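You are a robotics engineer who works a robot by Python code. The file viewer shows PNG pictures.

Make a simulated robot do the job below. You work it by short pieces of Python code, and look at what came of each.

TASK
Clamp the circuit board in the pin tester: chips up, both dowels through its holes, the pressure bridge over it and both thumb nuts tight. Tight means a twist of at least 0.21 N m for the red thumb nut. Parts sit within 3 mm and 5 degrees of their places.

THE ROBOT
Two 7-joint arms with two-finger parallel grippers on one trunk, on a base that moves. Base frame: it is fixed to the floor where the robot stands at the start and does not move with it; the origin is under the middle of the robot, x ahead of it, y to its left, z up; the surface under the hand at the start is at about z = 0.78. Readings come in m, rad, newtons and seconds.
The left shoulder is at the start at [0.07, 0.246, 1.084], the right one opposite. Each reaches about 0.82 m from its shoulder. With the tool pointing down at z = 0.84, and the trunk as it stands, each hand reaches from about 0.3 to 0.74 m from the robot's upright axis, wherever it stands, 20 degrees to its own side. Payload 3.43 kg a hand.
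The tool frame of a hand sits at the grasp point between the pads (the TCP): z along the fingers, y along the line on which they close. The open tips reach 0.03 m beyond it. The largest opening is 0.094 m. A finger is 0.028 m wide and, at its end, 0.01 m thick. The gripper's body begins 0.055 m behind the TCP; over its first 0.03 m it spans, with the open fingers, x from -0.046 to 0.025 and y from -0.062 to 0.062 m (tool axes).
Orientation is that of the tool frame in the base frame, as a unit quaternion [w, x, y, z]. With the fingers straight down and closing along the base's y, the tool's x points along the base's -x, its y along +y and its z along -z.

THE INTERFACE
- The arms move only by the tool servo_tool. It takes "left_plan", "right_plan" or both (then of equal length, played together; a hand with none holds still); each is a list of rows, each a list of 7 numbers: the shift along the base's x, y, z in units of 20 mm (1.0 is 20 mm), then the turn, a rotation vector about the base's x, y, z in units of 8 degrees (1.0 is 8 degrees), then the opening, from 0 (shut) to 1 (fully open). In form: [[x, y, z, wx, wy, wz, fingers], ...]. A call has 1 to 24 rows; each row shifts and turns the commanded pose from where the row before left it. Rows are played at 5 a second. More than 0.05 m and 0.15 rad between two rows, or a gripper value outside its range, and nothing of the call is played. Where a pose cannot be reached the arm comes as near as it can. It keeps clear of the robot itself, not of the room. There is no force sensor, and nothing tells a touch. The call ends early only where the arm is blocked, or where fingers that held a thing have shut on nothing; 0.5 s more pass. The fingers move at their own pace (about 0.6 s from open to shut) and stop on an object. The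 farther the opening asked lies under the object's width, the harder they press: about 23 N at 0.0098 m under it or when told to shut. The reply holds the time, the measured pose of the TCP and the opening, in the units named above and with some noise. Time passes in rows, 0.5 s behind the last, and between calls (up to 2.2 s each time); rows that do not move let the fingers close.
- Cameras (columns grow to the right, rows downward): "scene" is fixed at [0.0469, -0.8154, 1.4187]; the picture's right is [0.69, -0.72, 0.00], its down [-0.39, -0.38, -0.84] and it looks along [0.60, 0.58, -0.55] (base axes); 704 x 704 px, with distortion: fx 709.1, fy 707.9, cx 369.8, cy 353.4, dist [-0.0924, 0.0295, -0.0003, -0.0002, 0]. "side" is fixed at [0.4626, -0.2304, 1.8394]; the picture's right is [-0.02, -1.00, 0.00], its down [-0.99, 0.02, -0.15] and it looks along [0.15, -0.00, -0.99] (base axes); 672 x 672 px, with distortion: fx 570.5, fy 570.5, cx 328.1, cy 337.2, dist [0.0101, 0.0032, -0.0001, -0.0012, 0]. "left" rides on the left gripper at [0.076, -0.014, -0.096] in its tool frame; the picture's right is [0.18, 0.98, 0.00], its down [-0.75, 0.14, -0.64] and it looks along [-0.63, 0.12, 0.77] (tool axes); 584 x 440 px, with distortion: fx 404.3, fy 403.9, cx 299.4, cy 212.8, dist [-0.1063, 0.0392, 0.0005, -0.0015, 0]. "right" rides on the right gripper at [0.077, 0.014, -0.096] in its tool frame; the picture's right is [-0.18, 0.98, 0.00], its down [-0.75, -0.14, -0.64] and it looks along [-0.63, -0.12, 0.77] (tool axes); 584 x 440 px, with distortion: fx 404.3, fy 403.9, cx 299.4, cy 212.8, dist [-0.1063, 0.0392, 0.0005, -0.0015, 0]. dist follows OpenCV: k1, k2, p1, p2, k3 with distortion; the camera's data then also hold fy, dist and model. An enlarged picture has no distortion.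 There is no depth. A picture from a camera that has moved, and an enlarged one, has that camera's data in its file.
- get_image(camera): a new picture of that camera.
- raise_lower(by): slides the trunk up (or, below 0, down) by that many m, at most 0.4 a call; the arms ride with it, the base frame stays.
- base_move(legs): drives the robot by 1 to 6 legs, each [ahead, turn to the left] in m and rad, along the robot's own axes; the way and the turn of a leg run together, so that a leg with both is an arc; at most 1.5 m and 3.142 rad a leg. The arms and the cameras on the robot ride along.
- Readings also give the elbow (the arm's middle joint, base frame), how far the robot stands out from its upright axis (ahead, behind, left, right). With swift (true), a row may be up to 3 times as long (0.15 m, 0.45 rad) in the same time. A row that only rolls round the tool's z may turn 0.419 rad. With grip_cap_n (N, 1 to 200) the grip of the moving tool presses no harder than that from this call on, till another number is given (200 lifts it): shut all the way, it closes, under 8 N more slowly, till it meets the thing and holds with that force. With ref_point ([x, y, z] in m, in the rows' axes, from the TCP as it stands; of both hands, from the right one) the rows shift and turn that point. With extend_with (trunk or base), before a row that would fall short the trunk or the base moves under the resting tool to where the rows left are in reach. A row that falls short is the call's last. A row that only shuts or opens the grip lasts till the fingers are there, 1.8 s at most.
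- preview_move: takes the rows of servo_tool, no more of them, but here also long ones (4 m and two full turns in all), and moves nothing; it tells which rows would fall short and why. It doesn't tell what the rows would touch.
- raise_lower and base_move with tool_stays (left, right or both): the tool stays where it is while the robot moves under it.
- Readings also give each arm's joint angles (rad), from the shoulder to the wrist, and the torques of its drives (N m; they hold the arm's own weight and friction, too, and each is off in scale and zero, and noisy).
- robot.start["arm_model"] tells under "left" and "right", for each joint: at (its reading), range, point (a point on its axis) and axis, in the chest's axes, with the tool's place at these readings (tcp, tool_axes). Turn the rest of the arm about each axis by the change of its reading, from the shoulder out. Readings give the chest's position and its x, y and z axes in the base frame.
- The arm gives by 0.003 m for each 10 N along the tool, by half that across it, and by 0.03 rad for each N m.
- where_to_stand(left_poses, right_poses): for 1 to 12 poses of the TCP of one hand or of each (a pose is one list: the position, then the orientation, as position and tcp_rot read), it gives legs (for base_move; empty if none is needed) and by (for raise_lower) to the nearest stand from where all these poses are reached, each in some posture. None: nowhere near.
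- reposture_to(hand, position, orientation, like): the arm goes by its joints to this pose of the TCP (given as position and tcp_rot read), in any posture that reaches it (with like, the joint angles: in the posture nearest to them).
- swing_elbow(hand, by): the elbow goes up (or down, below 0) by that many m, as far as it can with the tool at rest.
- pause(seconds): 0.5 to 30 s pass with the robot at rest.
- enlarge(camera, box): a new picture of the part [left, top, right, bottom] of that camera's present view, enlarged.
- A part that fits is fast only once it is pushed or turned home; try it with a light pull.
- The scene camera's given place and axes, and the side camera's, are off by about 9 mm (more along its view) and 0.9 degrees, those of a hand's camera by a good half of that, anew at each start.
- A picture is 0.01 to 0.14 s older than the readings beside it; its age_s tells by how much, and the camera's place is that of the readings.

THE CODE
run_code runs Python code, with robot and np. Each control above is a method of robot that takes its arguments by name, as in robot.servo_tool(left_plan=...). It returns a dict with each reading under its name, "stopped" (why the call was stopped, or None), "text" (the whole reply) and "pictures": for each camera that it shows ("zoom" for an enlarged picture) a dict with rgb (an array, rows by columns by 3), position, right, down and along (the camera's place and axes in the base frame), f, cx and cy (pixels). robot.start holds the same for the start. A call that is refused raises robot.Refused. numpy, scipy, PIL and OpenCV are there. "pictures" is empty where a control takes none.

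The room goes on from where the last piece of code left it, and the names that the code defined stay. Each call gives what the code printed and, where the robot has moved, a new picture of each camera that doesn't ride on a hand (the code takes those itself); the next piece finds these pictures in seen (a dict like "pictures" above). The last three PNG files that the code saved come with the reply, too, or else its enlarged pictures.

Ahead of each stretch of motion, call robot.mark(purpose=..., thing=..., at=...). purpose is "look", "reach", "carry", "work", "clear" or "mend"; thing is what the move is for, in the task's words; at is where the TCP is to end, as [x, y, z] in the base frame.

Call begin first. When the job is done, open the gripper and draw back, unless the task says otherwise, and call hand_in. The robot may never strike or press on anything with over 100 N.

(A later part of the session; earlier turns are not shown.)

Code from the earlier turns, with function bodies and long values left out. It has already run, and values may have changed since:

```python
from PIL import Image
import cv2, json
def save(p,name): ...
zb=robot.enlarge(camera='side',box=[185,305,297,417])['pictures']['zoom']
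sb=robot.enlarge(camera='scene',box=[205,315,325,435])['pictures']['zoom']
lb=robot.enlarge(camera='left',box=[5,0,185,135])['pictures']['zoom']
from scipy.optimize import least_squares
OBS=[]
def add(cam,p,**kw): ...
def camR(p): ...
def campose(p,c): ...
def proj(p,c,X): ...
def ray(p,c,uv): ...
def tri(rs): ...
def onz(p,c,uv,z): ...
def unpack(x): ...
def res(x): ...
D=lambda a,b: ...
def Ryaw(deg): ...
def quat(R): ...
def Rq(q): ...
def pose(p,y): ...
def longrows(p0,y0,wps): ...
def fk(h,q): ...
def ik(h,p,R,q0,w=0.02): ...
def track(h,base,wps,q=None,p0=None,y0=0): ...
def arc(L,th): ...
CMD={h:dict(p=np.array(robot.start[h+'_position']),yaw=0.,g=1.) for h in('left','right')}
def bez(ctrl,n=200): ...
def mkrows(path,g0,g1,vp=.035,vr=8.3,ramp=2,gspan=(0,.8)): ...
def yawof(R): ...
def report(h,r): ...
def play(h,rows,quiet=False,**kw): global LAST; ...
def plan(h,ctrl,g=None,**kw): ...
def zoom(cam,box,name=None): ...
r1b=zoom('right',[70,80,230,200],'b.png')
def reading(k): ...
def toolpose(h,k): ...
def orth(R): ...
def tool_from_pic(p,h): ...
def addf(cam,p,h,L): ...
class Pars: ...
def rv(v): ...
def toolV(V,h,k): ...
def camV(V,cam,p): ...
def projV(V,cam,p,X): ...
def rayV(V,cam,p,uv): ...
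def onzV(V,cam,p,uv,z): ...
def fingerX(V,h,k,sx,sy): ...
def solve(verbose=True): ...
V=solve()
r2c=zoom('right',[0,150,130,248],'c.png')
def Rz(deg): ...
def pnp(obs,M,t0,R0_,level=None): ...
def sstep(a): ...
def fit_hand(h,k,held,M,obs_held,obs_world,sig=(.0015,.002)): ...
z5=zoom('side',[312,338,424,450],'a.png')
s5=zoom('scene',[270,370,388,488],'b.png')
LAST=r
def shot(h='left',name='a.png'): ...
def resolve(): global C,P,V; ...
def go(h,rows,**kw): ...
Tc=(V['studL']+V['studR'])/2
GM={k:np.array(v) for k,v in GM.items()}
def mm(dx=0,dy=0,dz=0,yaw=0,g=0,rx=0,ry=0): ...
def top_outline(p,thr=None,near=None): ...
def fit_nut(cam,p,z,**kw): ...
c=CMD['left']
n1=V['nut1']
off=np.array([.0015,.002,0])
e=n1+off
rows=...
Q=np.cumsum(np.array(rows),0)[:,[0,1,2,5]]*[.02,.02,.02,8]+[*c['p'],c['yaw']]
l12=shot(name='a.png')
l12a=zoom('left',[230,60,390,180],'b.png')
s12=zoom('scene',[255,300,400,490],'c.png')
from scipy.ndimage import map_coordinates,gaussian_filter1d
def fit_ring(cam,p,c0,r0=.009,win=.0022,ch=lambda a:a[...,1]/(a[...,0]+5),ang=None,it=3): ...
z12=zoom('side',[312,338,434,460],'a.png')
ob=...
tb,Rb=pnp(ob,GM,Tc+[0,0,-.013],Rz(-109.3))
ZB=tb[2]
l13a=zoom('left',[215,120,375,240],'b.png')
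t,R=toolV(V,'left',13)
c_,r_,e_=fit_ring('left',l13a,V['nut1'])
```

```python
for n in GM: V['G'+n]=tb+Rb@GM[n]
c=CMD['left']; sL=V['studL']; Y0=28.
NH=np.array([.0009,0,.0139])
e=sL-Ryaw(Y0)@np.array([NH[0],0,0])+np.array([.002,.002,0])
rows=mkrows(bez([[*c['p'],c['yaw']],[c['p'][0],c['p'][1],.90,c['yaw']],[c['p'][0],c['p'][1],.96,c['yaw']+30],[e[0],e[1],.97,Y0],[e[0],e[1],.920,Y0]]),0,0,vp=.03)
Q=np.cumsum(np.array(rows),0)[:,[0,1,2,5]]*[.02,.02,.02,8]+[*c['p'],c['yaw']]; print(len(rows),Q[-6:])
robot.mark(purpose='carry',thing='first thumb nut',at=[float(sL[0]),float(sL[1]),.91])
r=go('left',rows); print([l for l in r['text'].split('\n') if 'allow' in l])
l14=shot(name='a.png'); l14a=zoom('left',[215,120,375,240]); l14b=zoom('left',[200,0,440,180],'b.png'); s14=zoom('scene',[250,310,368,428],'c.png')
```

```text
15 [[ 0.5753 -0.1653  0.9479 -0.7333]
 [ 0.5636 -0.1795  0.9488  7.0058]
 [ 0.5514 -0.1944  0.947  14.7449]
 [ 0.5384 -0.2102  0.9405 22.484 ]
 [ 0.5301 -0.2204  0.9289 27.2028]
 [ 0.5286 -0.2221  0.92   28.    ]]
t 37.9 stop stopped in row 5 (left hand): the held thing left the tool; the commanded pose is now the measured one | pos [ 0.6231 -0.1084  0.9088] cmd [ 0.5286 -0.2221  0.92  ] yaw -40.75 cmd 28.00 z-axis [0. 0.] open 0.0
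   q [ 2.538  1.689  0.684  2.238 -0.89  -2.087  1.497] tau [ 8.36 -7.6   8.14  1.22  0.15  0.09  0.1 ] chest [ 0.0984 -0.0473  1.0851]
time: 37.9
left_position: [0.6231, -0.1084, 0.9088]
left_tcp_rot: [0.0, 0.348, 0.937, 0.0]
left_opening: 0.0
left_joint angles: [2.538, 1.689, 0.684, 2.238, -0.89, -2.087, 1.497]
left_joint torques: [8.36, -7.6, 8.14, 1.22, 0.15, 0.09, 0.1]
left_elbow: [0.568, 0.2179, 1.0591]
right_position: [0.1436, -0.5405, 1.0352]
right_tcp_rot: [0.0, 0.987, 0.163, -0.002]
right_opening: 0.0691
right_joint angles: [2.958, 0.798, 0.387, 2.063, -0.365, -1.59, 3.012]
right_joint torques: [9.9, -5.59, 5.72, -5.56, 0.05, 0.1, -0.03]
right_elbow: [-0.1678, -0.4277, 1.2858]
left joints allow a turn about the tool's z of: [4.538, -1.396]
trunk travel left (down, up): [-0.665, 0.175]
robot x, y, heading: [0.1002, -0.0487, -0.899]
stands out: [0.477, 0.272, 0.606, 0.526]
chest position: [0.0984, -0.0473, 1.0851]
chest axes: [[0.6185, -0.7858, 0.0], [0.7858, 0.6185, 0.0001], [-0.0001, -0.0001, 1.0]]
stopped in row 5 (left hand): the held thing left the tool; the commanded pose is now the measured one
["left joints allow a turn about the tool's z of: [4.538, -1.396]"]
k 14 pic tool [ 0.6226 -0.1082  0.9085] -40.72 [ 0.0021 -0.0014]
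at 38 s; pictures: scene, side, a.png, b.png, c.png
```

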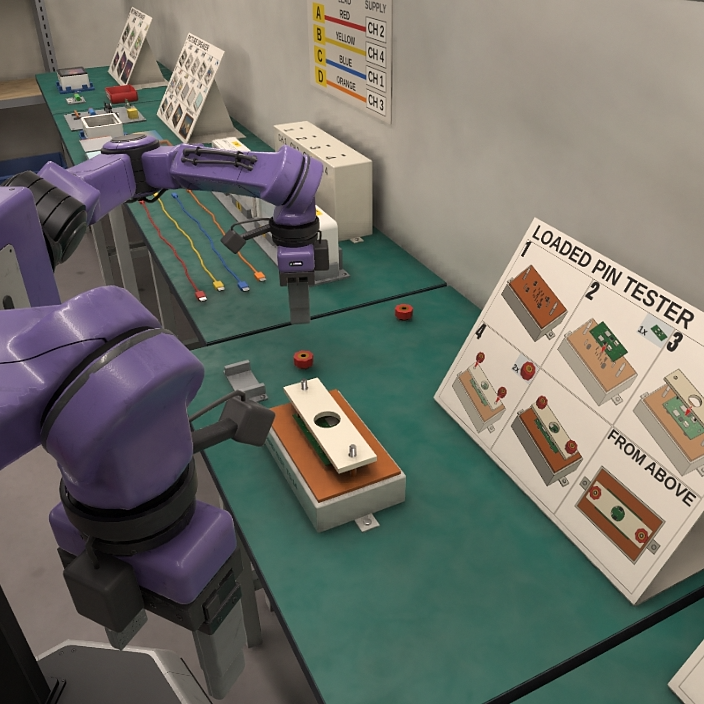

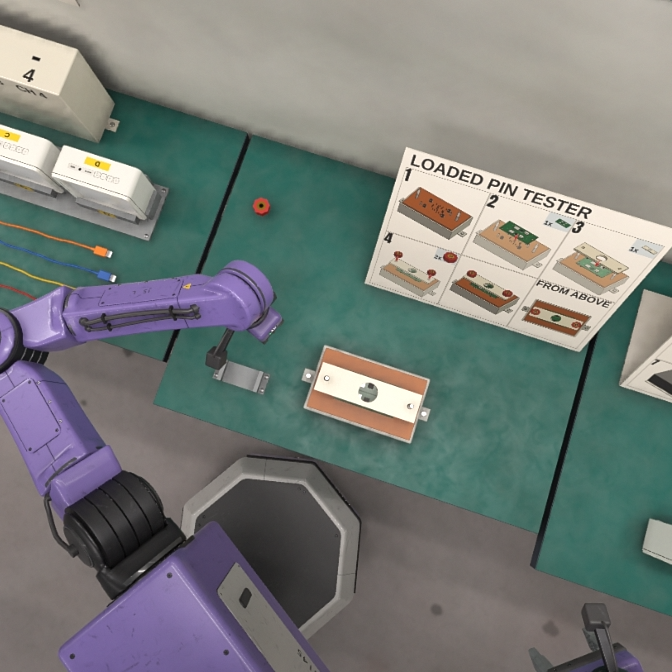

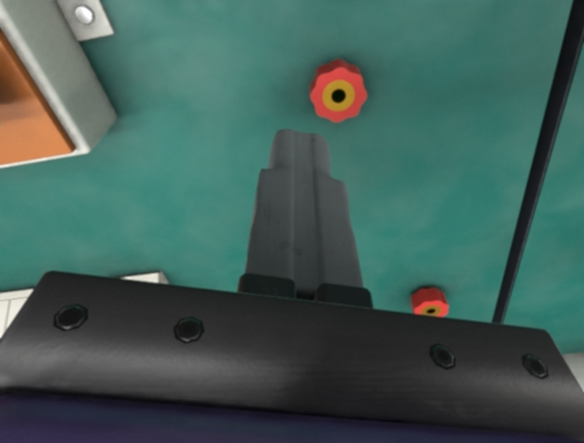

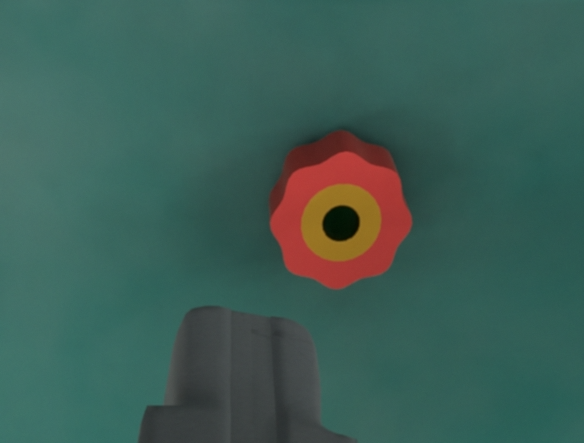

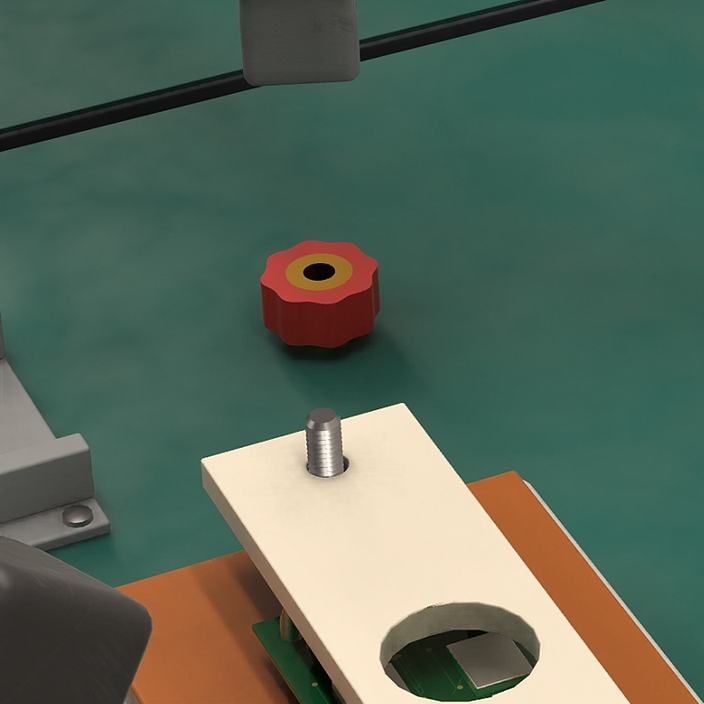

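```python
CMD['left']['p']=np.array(LAST['left_position']); CMD['left']['yaw']=yawof(Rq(LAST['left_tcp_rot']))
c0=onzV(V,'scene',s14,(319,272),V['nut1'][2])
a_=fit_ring('scene',s14,c0); b_=fit_ring('left',l14b,onzV(V,'left',l14b,(341,223),V['nut1'][2])); print(a_,b_,V['nut1'])
fit_nut('scene',s14,V['nut1'][2],near=(319,290,75)); fit_nut('left',l14b,V['nut1'][2],thr=.8)
for k in(2,8,13): print(k,reading(k)['time']-reading(k-1)['time'],[l for l in reading(k)['text'].split('\n') if not l.startswith(('left_','right_','chest','robot','stands','trunk'))])
```

```text
(array([ 0.6389, -0.0896,  0.8001]), np.float64(0.008971639889324192), np.float64(0.0487168468489901)) (array([ 0.6389, -0.0897,  0.8001]), np.float64(0.009013403312174132), np.float64(0.025361473919913516)) [ 0.6354 -0.0909  0.8001]
centre [ 0.6387 -0.0897] r 0.0147 amp 0.0007 lobe at 15.1 deg rms 0.18
centre [ 0.6388 -0.0897] r 0.0150 amp 0.0007 lobe at 15.1 deg rms 0.08
2 2.4 ['time: 5.8', "right joints allow a turn about the tool's z of: [3.665, -3.316]"]
8 2.299999999999997 ['time: 23.9', "left joints allow a turn about the tool's z of: [4.538, -2.793]"]
13 1.6999999999999957 ['time: 36.4', "left joints allow a turn about the tool's z of: [4.189, -2.094]"]
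at 38 s; pictures: none, as the robot has not moved
```

```python
N1=np.array([.6389,-.0896,V['nut1'][2]]); c=CMD['left']; e=N1+[.001,.0005,0]
rows=mkrows(bez([[*c['p'],c['yaw']],[e[0],e[1],.885,-7.4],[e[0],e[1],.87,-7.4],[e[0],e[1],.822,-7.4]]),0,.54,vp=.02,gspan=(0,.25))
Q=np.cumsum(np.array(rows),0)[:,[0,1,2,5]]*[.02,.02,.02,8]+[*c['p'],c['yaw']]; print(np.column_stack([Q,np.array(rows)[:,6]]))
robot.mark(purpose='mend',thing='first thumb nut',at=[float(N1[0]),float(N1[1]),.813])
r=go('left',rows,grip_cap_n=200)
l15=shot(name='a.png'); l15a=zoom('left',[215,105,375,225],'b.png'); s15=zoom('scene',[245,290,363,408],'c.png')
def nut_in_tool(p,z0,r_true=.00901):
    t,R=toolV(V,'left',p['k']); c_,r_,e_=fit_ring('left',p,t+R@np.array([0,0,z0]),win=.003,it=4)
    o,_=camV(V,'left',p); c2=o+(c_-o)*r_true/r_
    print('at given depth',(c_-t)@R*1e3,'by size',(c2-t)@R*1e3,'r %.3f err %.3f'%(r_*1e3,e_)); return (c2-t)@R
t,R=toolV(V,'left',15); x=nut_in_tool(l15a,t[2]-N1[2]); print(R@x*1e3)
```

```text
[[  0.6243  -0.107    0.907  -38.3075   0.24  ]
 [  0.6268  -0.1042   0.9033 -33.4228   0.48  ]
 [  0.6305  -0.0999   0.8969 -26.0958   0.54  ]
 [  0.6342  -0.0957   0.8885 -18.7688   0.54  ]
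 [  0.6378  -0.0916   0.8747 -11.6561   0.54  ]
 [  0.6395  -0.0896   0.8573  -8.2893   0.54  ]
 [  0.6399  -0.0891   0.8397  -7.4809   0.54  ]
 [  0.6399  -0.0891   0.8279  -7.4025   0.54  ]
 [  0.6399  -0.0891   0.822   -7.4      0.54  ]]
t 40.1 stop None | pos [ 0.6405 -0.0872  0.821 ] cmd [ 0.6399 -0.0891  0.822 ] yaw -7.11 cmd -7.40 z-axis [ 0.0017 -0.0041] open 0.0508
   q [ 2.445  1.794  0.538  2.185 -1.222 -1.852  1.855] tau [ 8.56 -6.76  8.33  2.52 -0.08  0.03  0.03] chest [ 0.0986 -0.0473  1.0852]
k 15 pic tool [ 0.6402 -0.088   0.8213] -7.11 [ 0.0026 -0.0039]
at given depth [ 0.584  -1.2045 21.2116] by size [ 0.6772 -1.2207 21.0691] r 9.021 err 0.024
[ -0.7677  -1.2105 -21.0666]
at 40 s; pictures: scene, side, a.png, b.png, c.png
```

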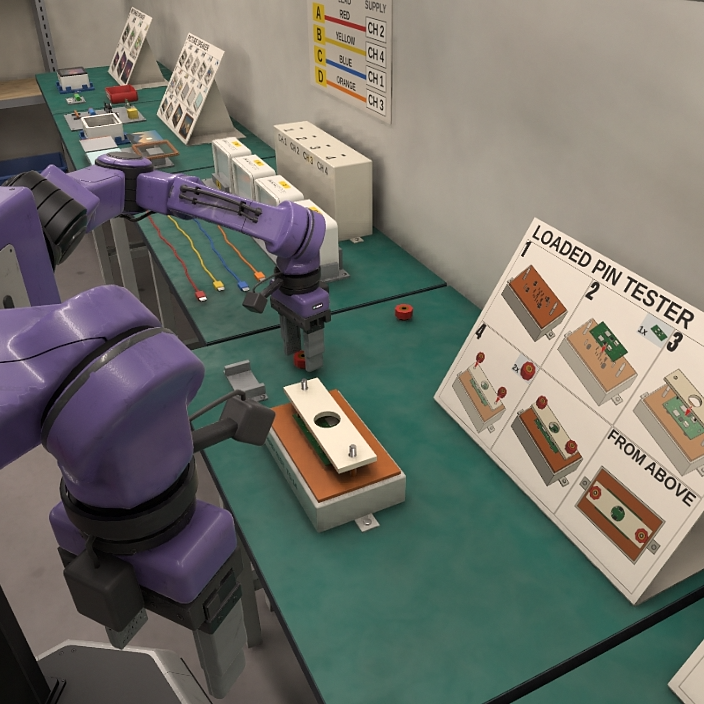

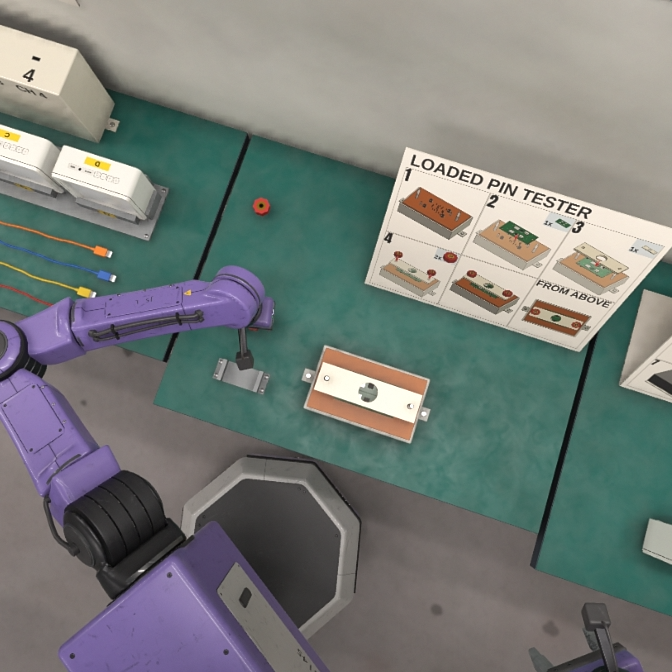

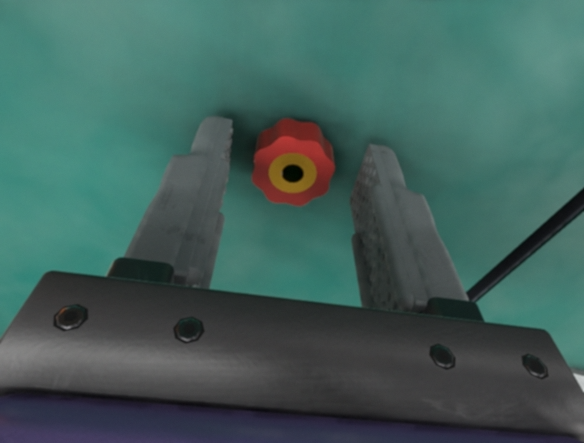

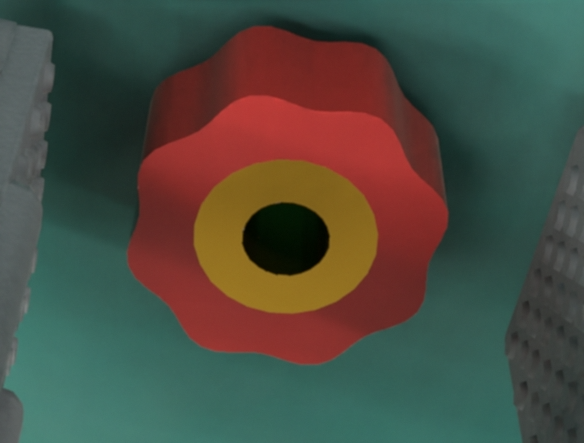

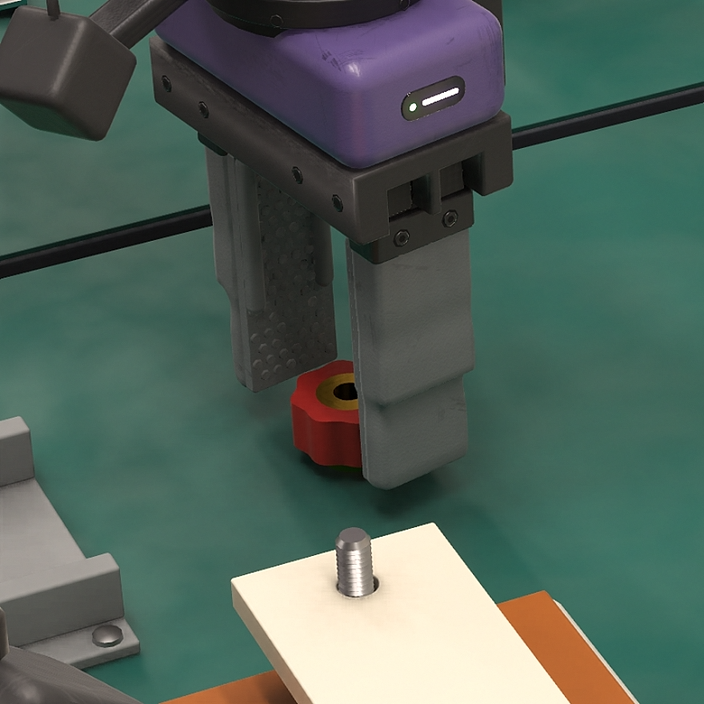

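```python
r=go('left',[mm(-.5,-.7,-4.5,g=.54),mm(-.3,-.5,-3.5,g=.54),mm(g=0),mm(g=0),mm(g=0)])
l16=shot(name=None); l16a=zoom('left',[215,120,375,240],'b.png'); s16=zoom('scene',[245,290,363,408],'c.png')
t,R=toolV(V,'left',16); x=nut_in_tool(l16a,t[2]-N1[2])
```

```text
t 41.7 stop None | pos [ 0.6397 -0.0898  0.8135] cmd [ 0.6391 -0.0903  0.814 ] yaw -7.22 cmd -7.40 z-axis [ 0.0017 -0.0041] open 0.0309
   q [ 2.445  1.78   0.511  2.18  -1.246 -1.813  1.845] tau [ 8.07 -7.77  8.49  2.29  0.   -0.03  0.08] chest [ 0.0985 -0.0473  1.0851]
k 16 pic tool [ 0.6392 -0.0895  0.8149] -7.19 [ 0.0036 -0.0031]
at given depth [-1.5376  0.2443 14.7968] by size [-0.5466  0.0588 13.4001] r 9.122 err 0.073
at 42 s; pictures: scene, side, b.png, c.png
```

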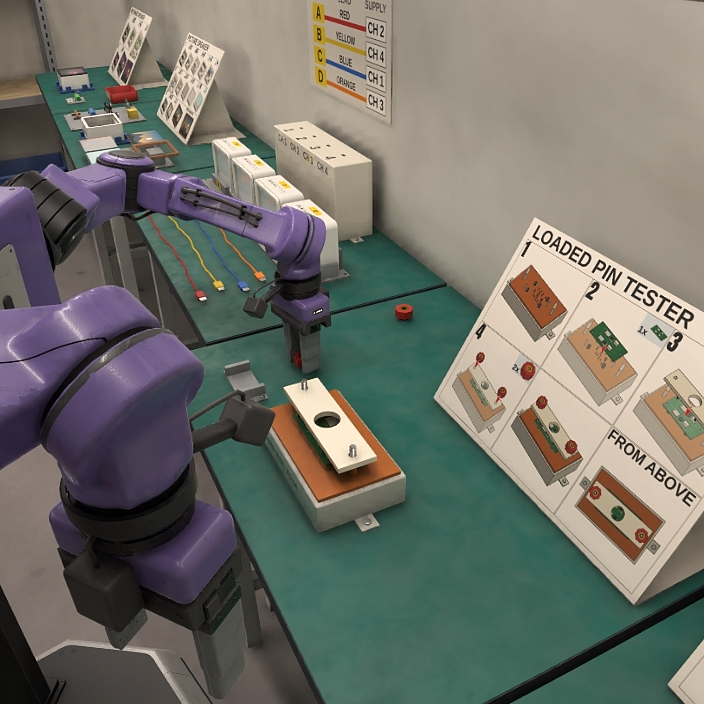

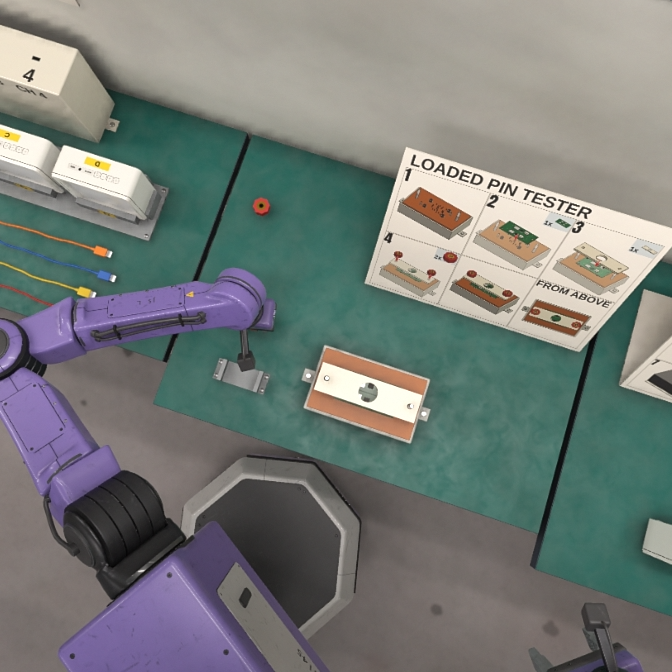

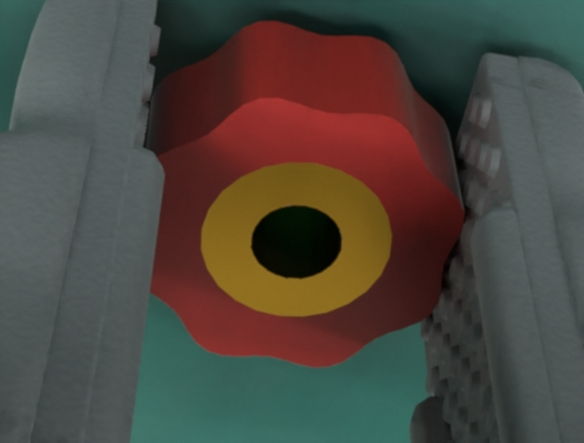

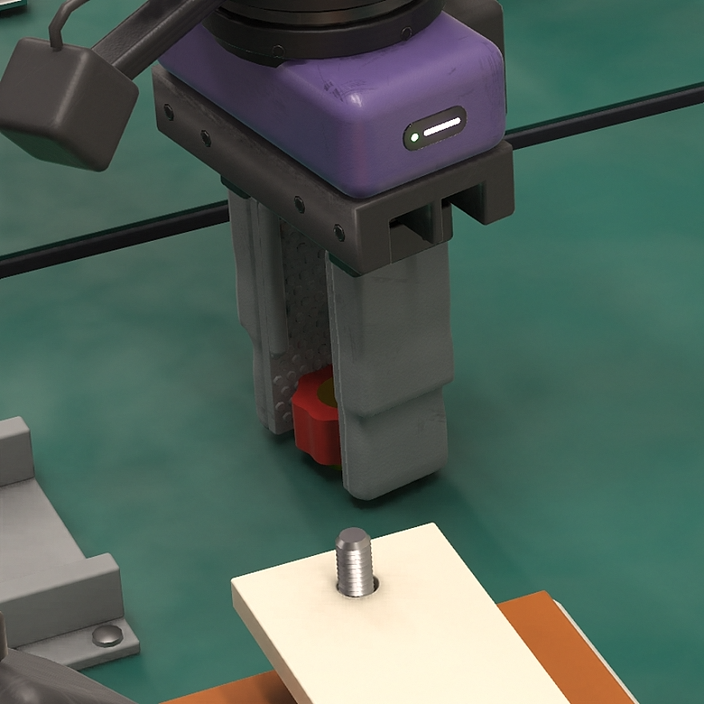

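```python
def ring_pts(cam,p,c,r,win,sign=-1,ch=lambda a:a[...,1]/(a[...,0]+5)):
    img=cv2.GaussianBlur(ch(p['rgb'].astype(float)),(0,0),.7); th=np.linspace(0,2*np.pi,120,endpoint=False)
    rr=np.linspace(r-win,r+win,161); u=np.stack([np.cos(th),np.sin(th),0*th],1)
    uv=projV(V,cam,p,c+rr[None,:,None]*u[:,None,:])
    pr=map_coordinates(img,[uv[...,1]-.5,uv[...,0]-.5],order=1,mode='nearest'); g=sign*gaussian_filter1d(pr,4,axis=1,order=1)
    j=g.argmax(1); ok=g.max(1)>.4*np.percentile(g.max(1),70); return uv[np.arange(len(th)),j][ok]
def nut_pose(p,z0,pr=True):
    t,R=toolV(V,'left',p['k']); c_,r_,e_=fit_ring('left',p,t+R@np.array([0,0,z0]),win=.003,it=4)
    uv=ring_pts('left',p,c_,r_,.0012); o,_=camV(V,'left',p); o=(o-t)@R
    D_=np.array([rayV(V,'left',p,q)[1] for q in uv])@R
    def f(x):
        n=np.array([x[3],x[4],1]); X=o+D_*(((x[:3]-o)@n)/(D_@n))[:,None]; return (np.linalg.norm(X-x[:3],axis=1)-.00901)*1e3
    s=least_squares(f,[*((c_-t)@R),0,0],loss='cauchy',f_scale=.08,x_scale=.001)
    if pr: print('nut in tool mm',s.x[:3]*1e3,'tilt deg',np.degrees(s.x[3:]),'err %.3f'%np.median(np.abs(s.fun)))
    return s.x
for p,z0 in [(l12a,.048),(l13a,.014),(l15a,.021),(l16a,.014)]: nut_pose(p,z0)
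a=np.hstack([s15['rgb'][340:490,270:400],s16['rgb'][340:490,270:400]]); Image.fromarray((255*(a/255.)**.6).astype(np.uint8)).resize((1040,600),Image.BICUBIC).save('a.png')
a=zoom('left',[300,130,400,230],'b.png')
```

```text
nut in tool mm [-0.5877 -0.7762 46.8368] tilt deg [-0.1233  0.0667] err 0.018
nut in tool mm [ 1.0564 -0.1327 13.5556] tilt deg [0.0107 0.0386] err 0.019
nut in tool mm [ 0.8504 -1.25   20.7993] tilt deg [0.5524 0.1848] err 0.021
nut in tool mm [-0.2557  0.0233 12.9841] tilt deg [ 0.4993 -1.4438] err 0.019
at 42 s; pictures: a.png, b.png
```

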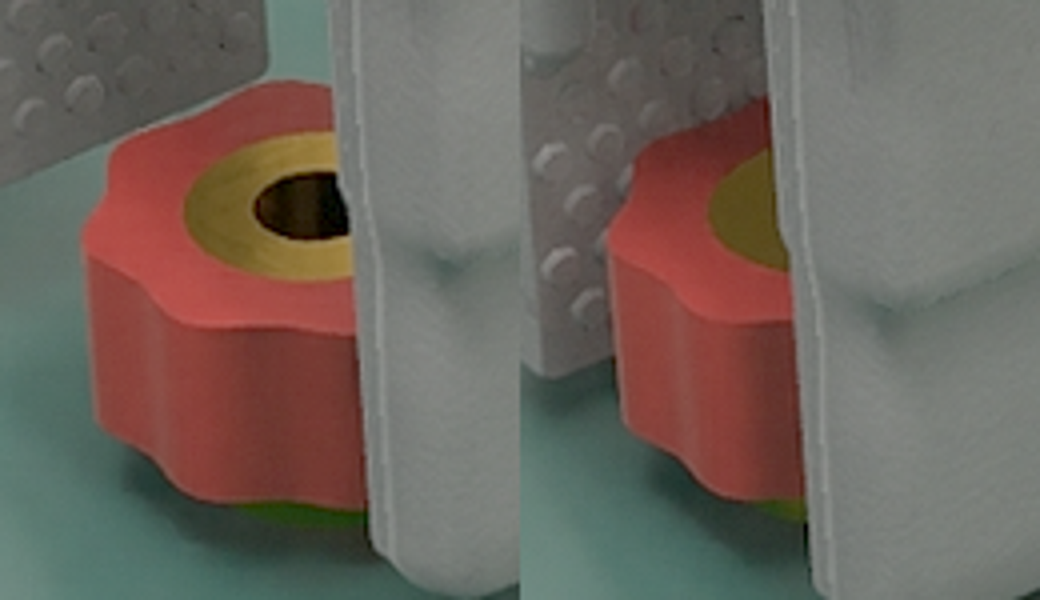

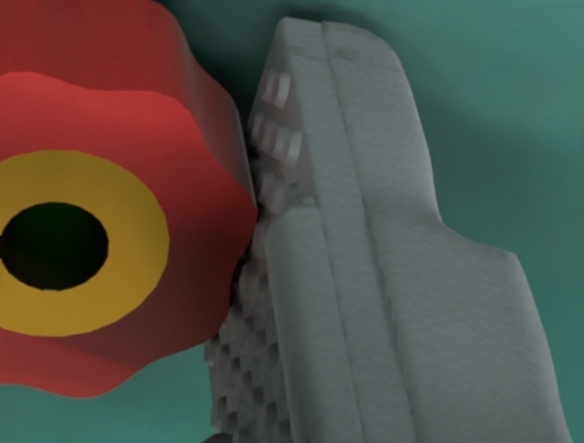

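```python
print(projV(V,'left',l16a,fingerX(V,'left',16,1,1)),projV(V,'left',l13a,fingerX(V,'left',13,1,1)))
robot.mark(purpose='carry',thing='first thumb nut',at=[float(sL[0]),float(sL[1]),.91])
r=go('left',[mm(dz=2),mm(dz=4),mm(dz=5),mm(dz=4)])
l17=shot(name=None); l17a=zoom('left',[215,120,375,240],'b.png'); s17=zoom('scene',[245,290,363,408],'c.png')
x=nut_pose(l17a,.0135)
```

```text
[486.3797  52.1971] [485.8886  52.1105]
t 42.9 stop None | pos [ 0.6392 -0.0908  0.828 ] cmd [ 0.6391 -0.0903  0.829 ] yaw -7.22 cmd -7.40 z-axis [ 0.0017 -0.0041] open 0.0309
   q [ 2.442  1.785  0.559  2.192 -1.201 -1.866  1.869] tau [ 7.91 -7.41  8.98  1.42  0.16  0.03  0.05] chest [ 0.0986 -0.0473  1.0851]
k 17 pic tool [ 0.64   -0.0908  0.8278] -7.23 [ 0.0022 -0.0051]
nut in tool mm [-0.2362  0.0163 12.9575] tilt deg [ 0.5478 -1.4353] err 0.020
at 43 s; pictures: scene, side, b.png, c.png
```

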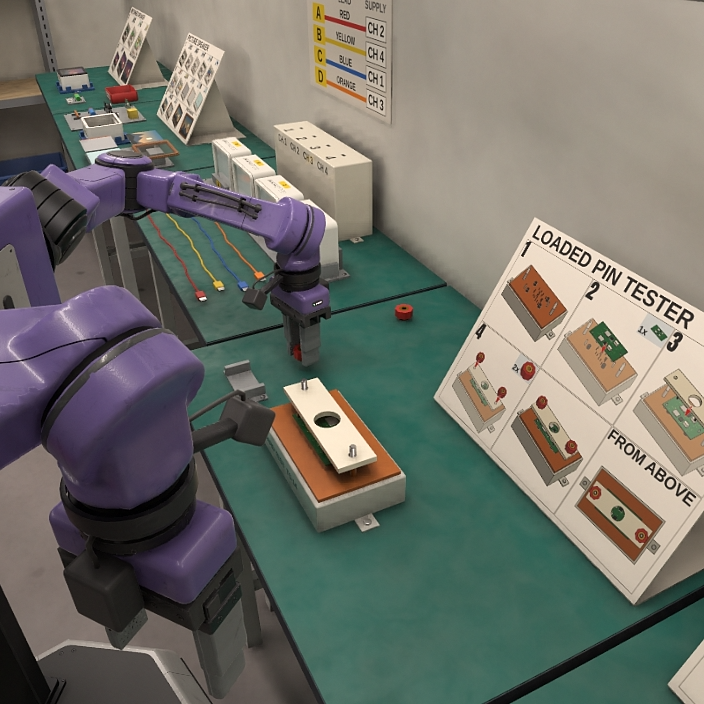

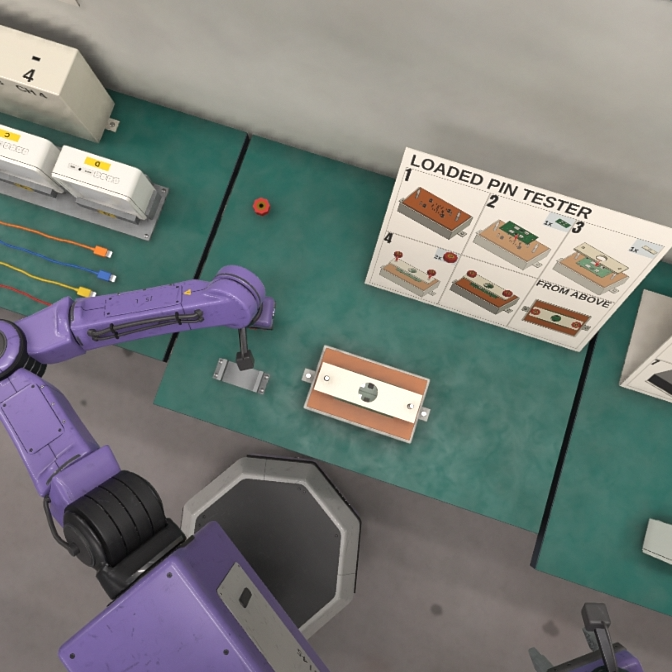

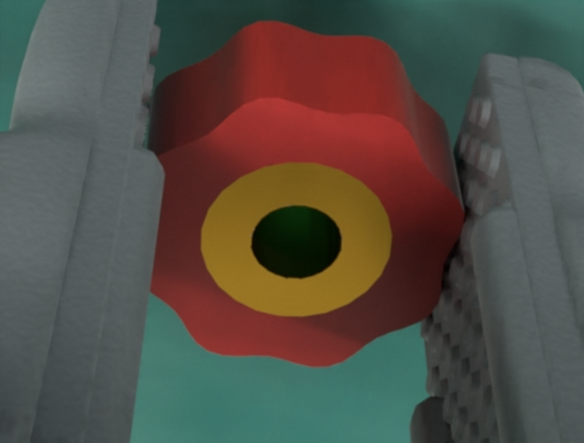

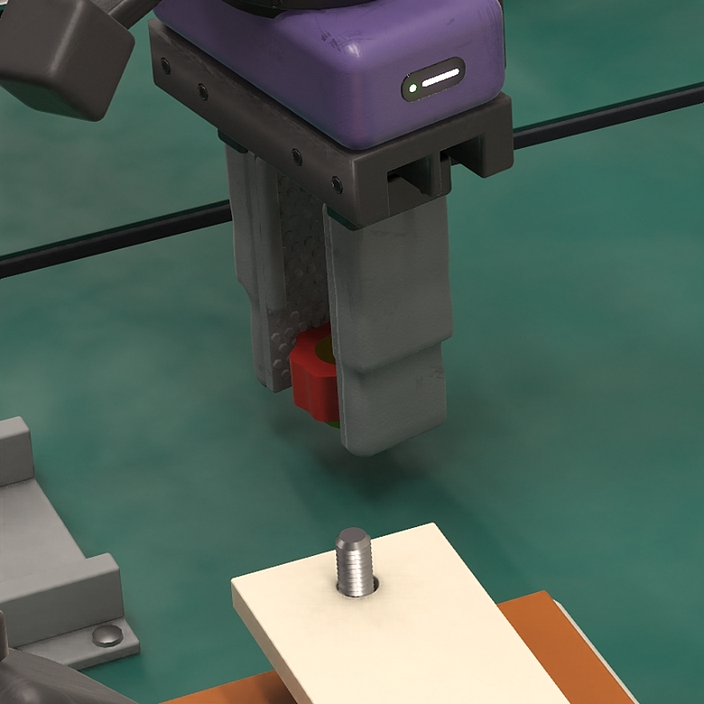

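```python
c=CMD['left']; Y0=24.
e=sL+np.array([.001,.001,0])
rows=mkrows(bez([[*c['p'],c['yaw']],[c['p'][0],c['p'][1],.90,c['yaw']],[c['p'][0]-.02,c['p'][1]-.02,.95,c['yaw']+12],[e[0],e[1],.96,Y0],[e[0],e[1],.920,Y0]]),0,0,vp=.02)
Q=np.cumsum(np.array(rows),0)[:,[0,1,2,5]]*[.02,.02,.02,8]+[*c['p'],c['yaw']]; print(len(rows),Q[-6:])
r=go('left',rows); print([l for l in r['text'].split('\n') if 'allow' in l])
l18=shot(name='a.png'); l18a=zoom('left',[215,120,375,240]); l18b=zoom('left',[170,20,410,200],'b.png'); s18=zoom('scene',[250,310,368,428],'c.png')
x=nut_pose(l18a,.0135)
```

```text
15 [[ 0.5696 -0.1717  0.9411 14.0322]
 [ 0.5573 -0.1864  0.9422 17.0402]
 [ 0.5451 -0.2012  0.9406 19.9138]
 [ 0.5336 -0.2153  0.9348 22.5342]
 [ 0.5277 -0.2224  0.9262 23.8029]
 [ 0.5268 -0.2236  0.92   24.    ]]
t 46.3 stop None | pos [ 0.5261 -0.2249  0.9194] cmd [ 0.5268 -0.2236  0.92  ] yaw 24.13 cmd 24.00 z-axis [0.0011 0.0043] open 0.0309
   q [ 2.365  1.025  0.798  2.211 -0.836 -1.553  2.779] tau [11.82 -3.36  8.36 -1.53  0.01  0.11  0.05] chest [ 0.0987 -0.0474  1.0851]
["left joints allow a turn about the tool's z of: [6.109, -1.745]"]
k 18 pic tool [ 0.526  -0.2252  0.9196] 24.27 [0.0023 0.0009]
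nut in tool mm [-0.3721  0.0321 13.1102] tilt deg [ 0.3751 -1.4998] err 0.019
at 46 s; pictures: scene, side, a.png, b.png, c.png
```

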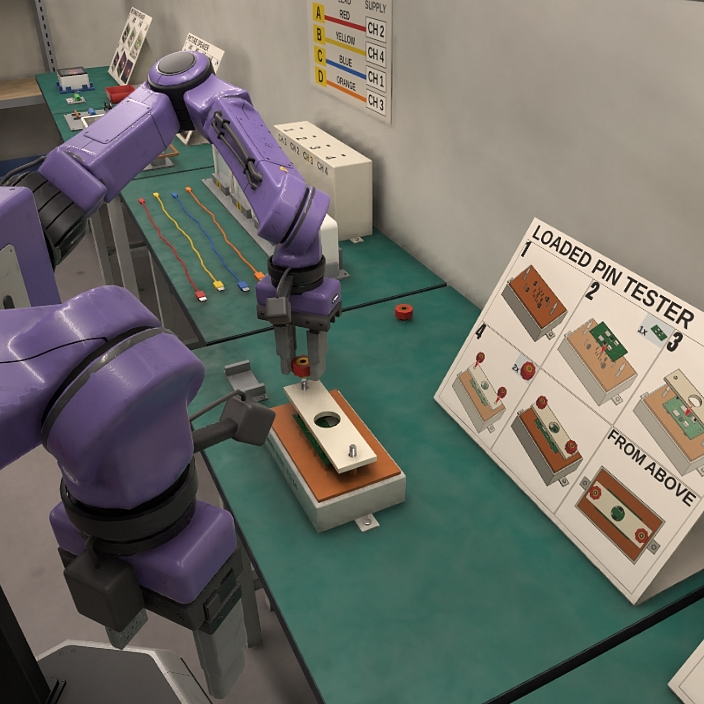

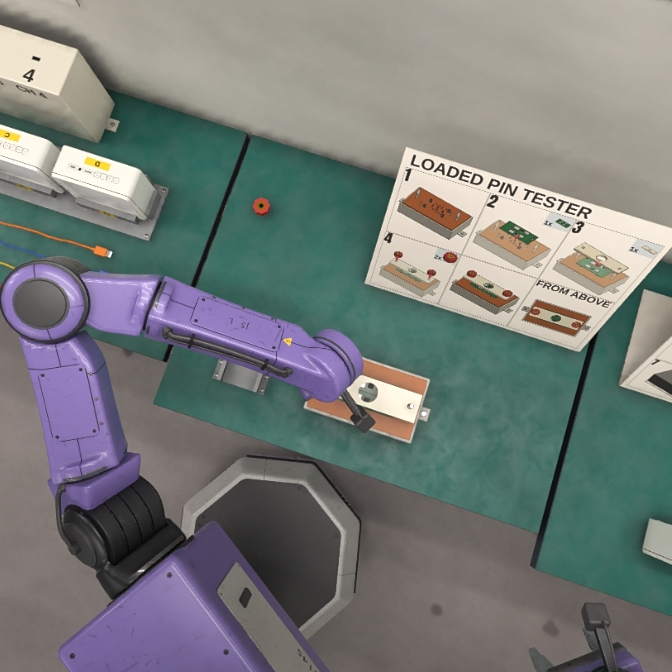

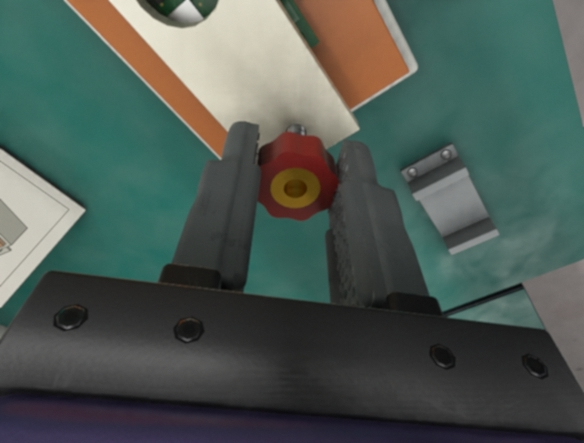

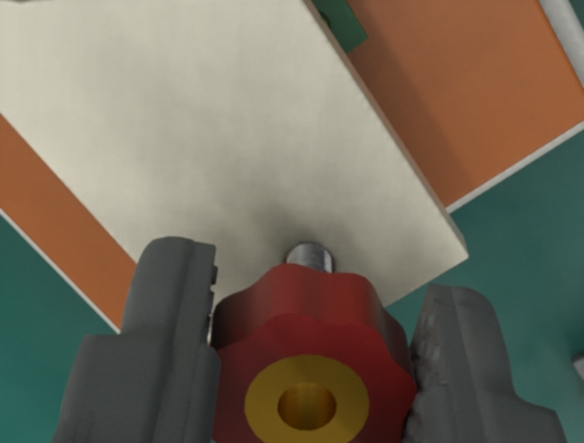

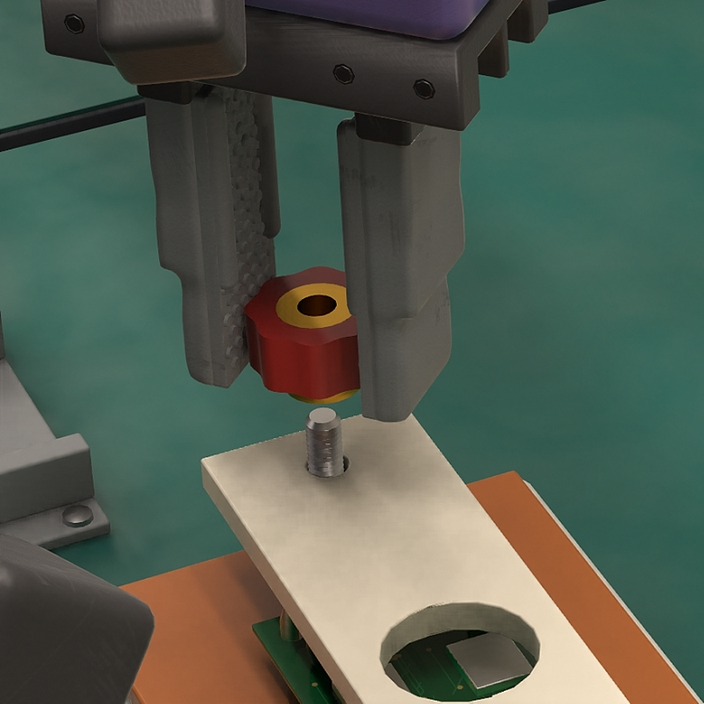

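```python
l18c=zoom('left',[270,40,430,160],'a.png')
V['BbFR']=tri([rayV(V,'side',z5,(128,362)),rayV(V,'scene',s5,(133.5,266))]); print(V['BbFR'])
for n in['GgNR','pNL','BbFR','GghN','studL']: print(n,projV(V,'left',l18b,V[n]),projV(V,'left',l18c,V[n]))
print(projV(V,'scene',s18,V['studL']))
NM={'top':np.array([-.0003,0,.0130]),'bot':np.array([-.0003,0,.0130])+.02*np.array([.008,-.0255,1])}
I3=(np.zeros(3),np.eye(3))
t,R=fit_hand('left',18,I3,NM,[('scene',s18,'top',(317,305.5))],[('left',l18b,'GgNR',(467.5,257)),('left',l18b,'BbFR',(368,38.5))])
print(t,(t+R@NM['top']-V['studL'])*1e3,(t+R@NM['bot']-V['studL'])*1e3)
print(projV(V,'scene',s18,t+R@NM['bot']),projV(V,'scene',s18,fingerX(V,'left',18,1,1)))
Image.fromarray(s18['rgb'][255:485,200:430]).resize((920,920),Image.BICUBIC).save('b.png')
```

```text
[ 0.4928 -0.2352  0.8428]
GgNR [472.2126 256.8179] [343.0545 308.3225]
pNL [597.3218 112.3301] [530.4292  91.9244]
BbFR [370.7855  35.3165] [191.148  -23.4182]
GghN [309.5741 267.4243] [ 99.4723 324.2076]
studL [311.2907 304.1348] [102.0432 379.1885]
[322.5595 415.4161]
d [-0.0007 -0.0001  0.0009  0.0008  0.0009 -0.    ] res [-0.5 -0.   0.6  0.4  0.5 -0.  -1.2 -0.3  1.2  0.8 -0.3 -0.7]
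[ 0.5253 -0.2252  0.9204] [-0.2601 -0.5244 30.077 ] [-0.1701 -1.0213 10.0763]
[322.5862 380.6058] [225.973  389.5073]
at 46 s; pictures: a.png, b.png
```

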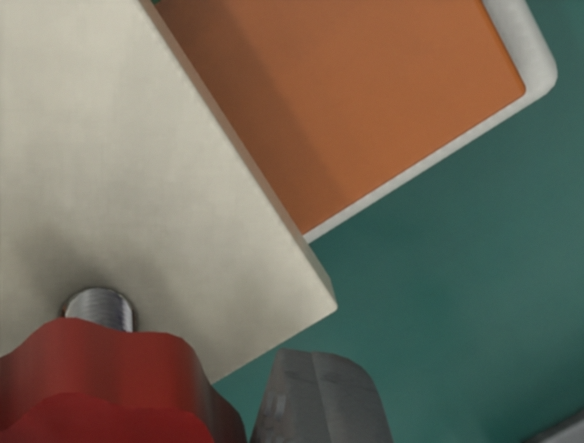

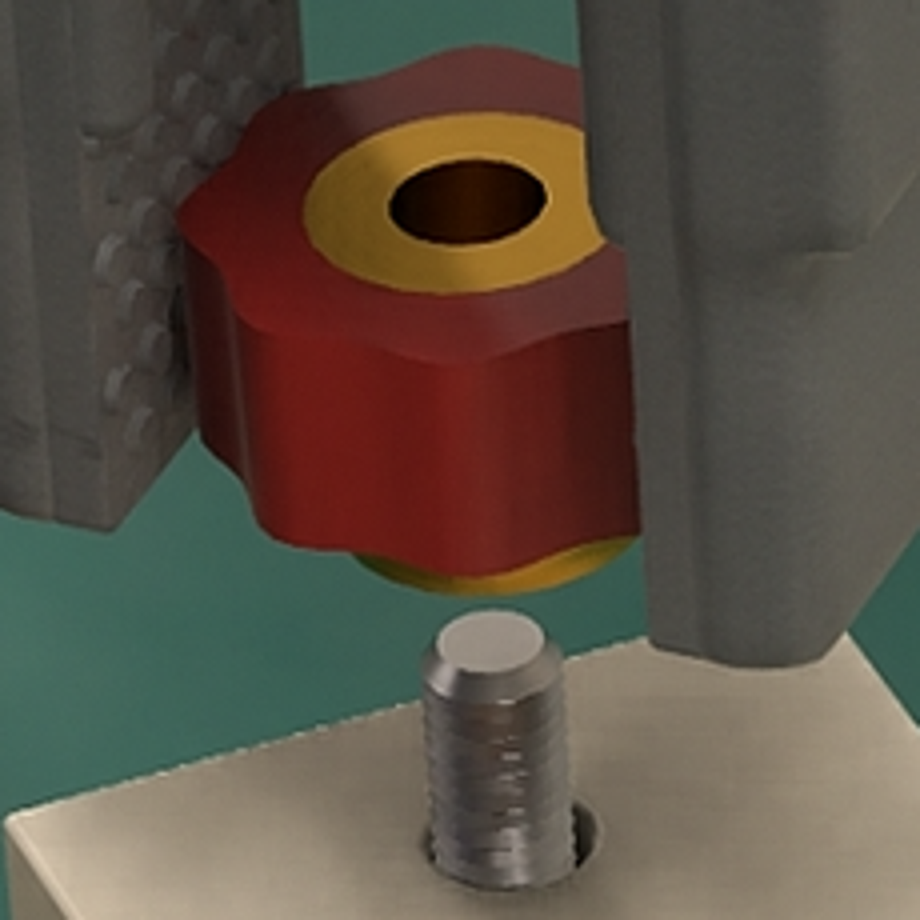

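```python
r=go('left',[mm(.2,.6,-3),mm(0,.2,-4),mm(0,0,-3),mm(0,0,-2),mm(0,0,-1.5)])
def nut_on_stud(p,S,guess):
    # height of the nut's top if it is on the stud's axis, and its side offset
    c_,r_,e_=fit_ring('scene',p,[S[0],S[1],guess],win=.003,it=4)
    o,_=camV(V,'scene',p); d=c_-o; a=((S[:2]-o[:2])@d[:2])/(d[:2]@d[:2]); X=o+a*d
    print('nut top over stud tip %.2f mm, gap to bridge %.2f mm, side'%((X[2]-S[2])*1e3,(X[2]-.02-ZB)*1e3),(X-S)[:2]*1e3,'r %.2f err %.2f'%(r_*1e3,e_)); return X[2]
SBOX={'L':[250,310,368,428],'R':[292,375,410,493]}
def check(side,z0=.0135,zt=None):
    S=V['stud'+side]; p=shot(name=None); a=zoom('left',[215,120,375,240],'a.png'); s=zoom('scene',SBOX[side],'b.png')
    x=nut_pose(a,z0); z=nut_on_stud(s,S,zt or LAST['left_position'][2]+.001-x[2]); return x,z,a,s
x,z,a_,s_=check('L')
```

```text
t 47.7 stop None | pos [ 0.5259 -0.2226  0.9079] cmd [ 0.527  -0.2228  0.9065] yaw 24.24 cmd 24.00 z-axis [-0.002  -0.0004] open 0.0309
   q [ 2.342  1.031  0.782  2.218 -0.88  -1.522  2.77 ] tau [11.53 -2.69  7.18 -1.4  -0.27 -0.55  0.07] chest [ 0.0983 -0.0478  1.0851]
k 19 pic tool [ 0.5261 -0.2236  0.9082] 24.22 [0.     0.0003]
nut in tool mm [-0.3619  0.0205 13.0931] tilt deg [ 0.3924 -1.5076] err 0.018
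nut top over stud tip 18.12 mm, gap to bridge 12.67 mm, side [-0.1744  0.1433] r 8.85 err 0.09
at 48 s; pictures: scene, side, a.png, b.png
```

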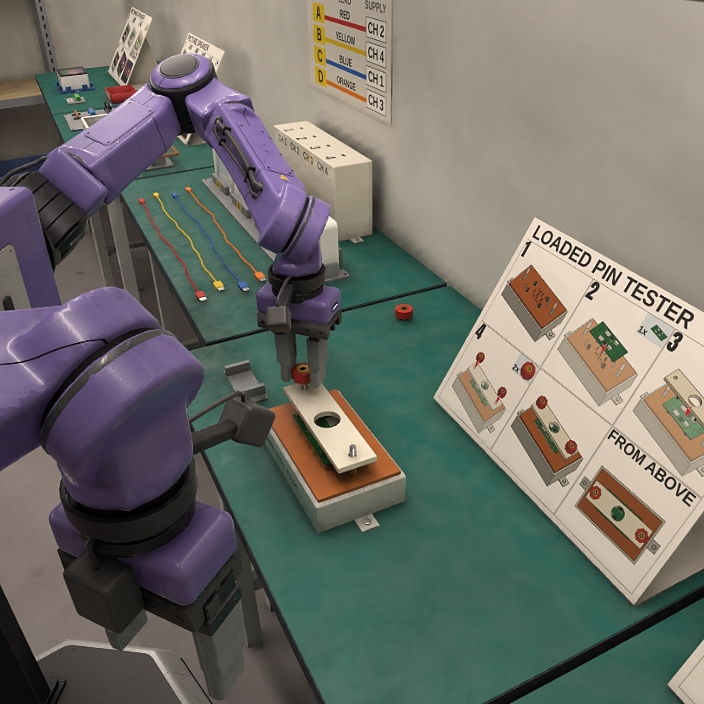

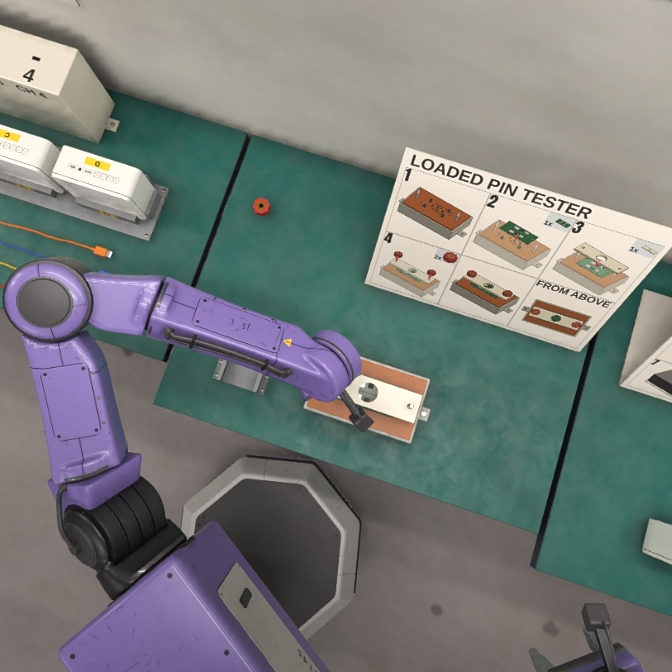

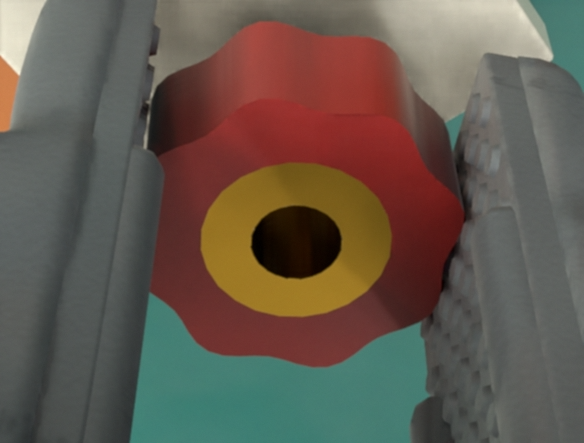

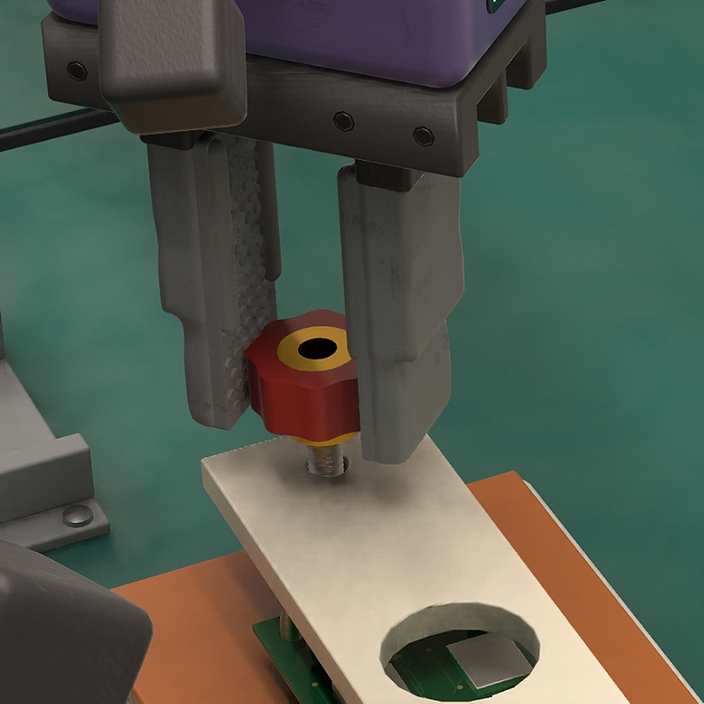

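```python
def turnrows(deg,dz=0,g=0,step=23.5):
    n=int(np.ceil(abs(deg)/step))+1; w=np.ones(n); w[0]=w[-1]=.5; w/=w.sum()
    return [mm(0,0,dz*a,deg*a,g) for a in w]
robot.mark(purpose='work',thing='first thumb nut',at=[float(sL[0]),float(sL[1]),.896])
r=go('left',turnrows(-315,-1.0,step=20))
x,z,a_,s_=check('L')
```

```text
t 51.7 stop None | pos [ 0.5265 -0.2237  0.9043] cmd [ 0.527  -0.2228  0.9055] yaw 68.81 cmd -291.00 z-axis [-0.005  -0.0034] open 0.0309
   q [ 1.709  1.176  1.459  2.218 -0.918 -1.876 -2.539] tau [11.46  2.1   8.2  -0.3   0.13 -0.8   0.03] chest [ 0.0997 -0.0487  1.0852]
k 20 pic tool [ 0.5262 -0.2234  0.9068] 68.88 [-0.0058 -0.0019]
nut in tool mm [-0.3876 -0.0031 13.1804] tilt deg [ 0.4545 -1.2184] err 0.019
nut top over stud tip 15.13 mm, gap to bridge 9.68 mm, side [-0.41    0.3366] r 8.98 err 0.11
at 52 s; pictures: scene, side, a.png, b.png
```

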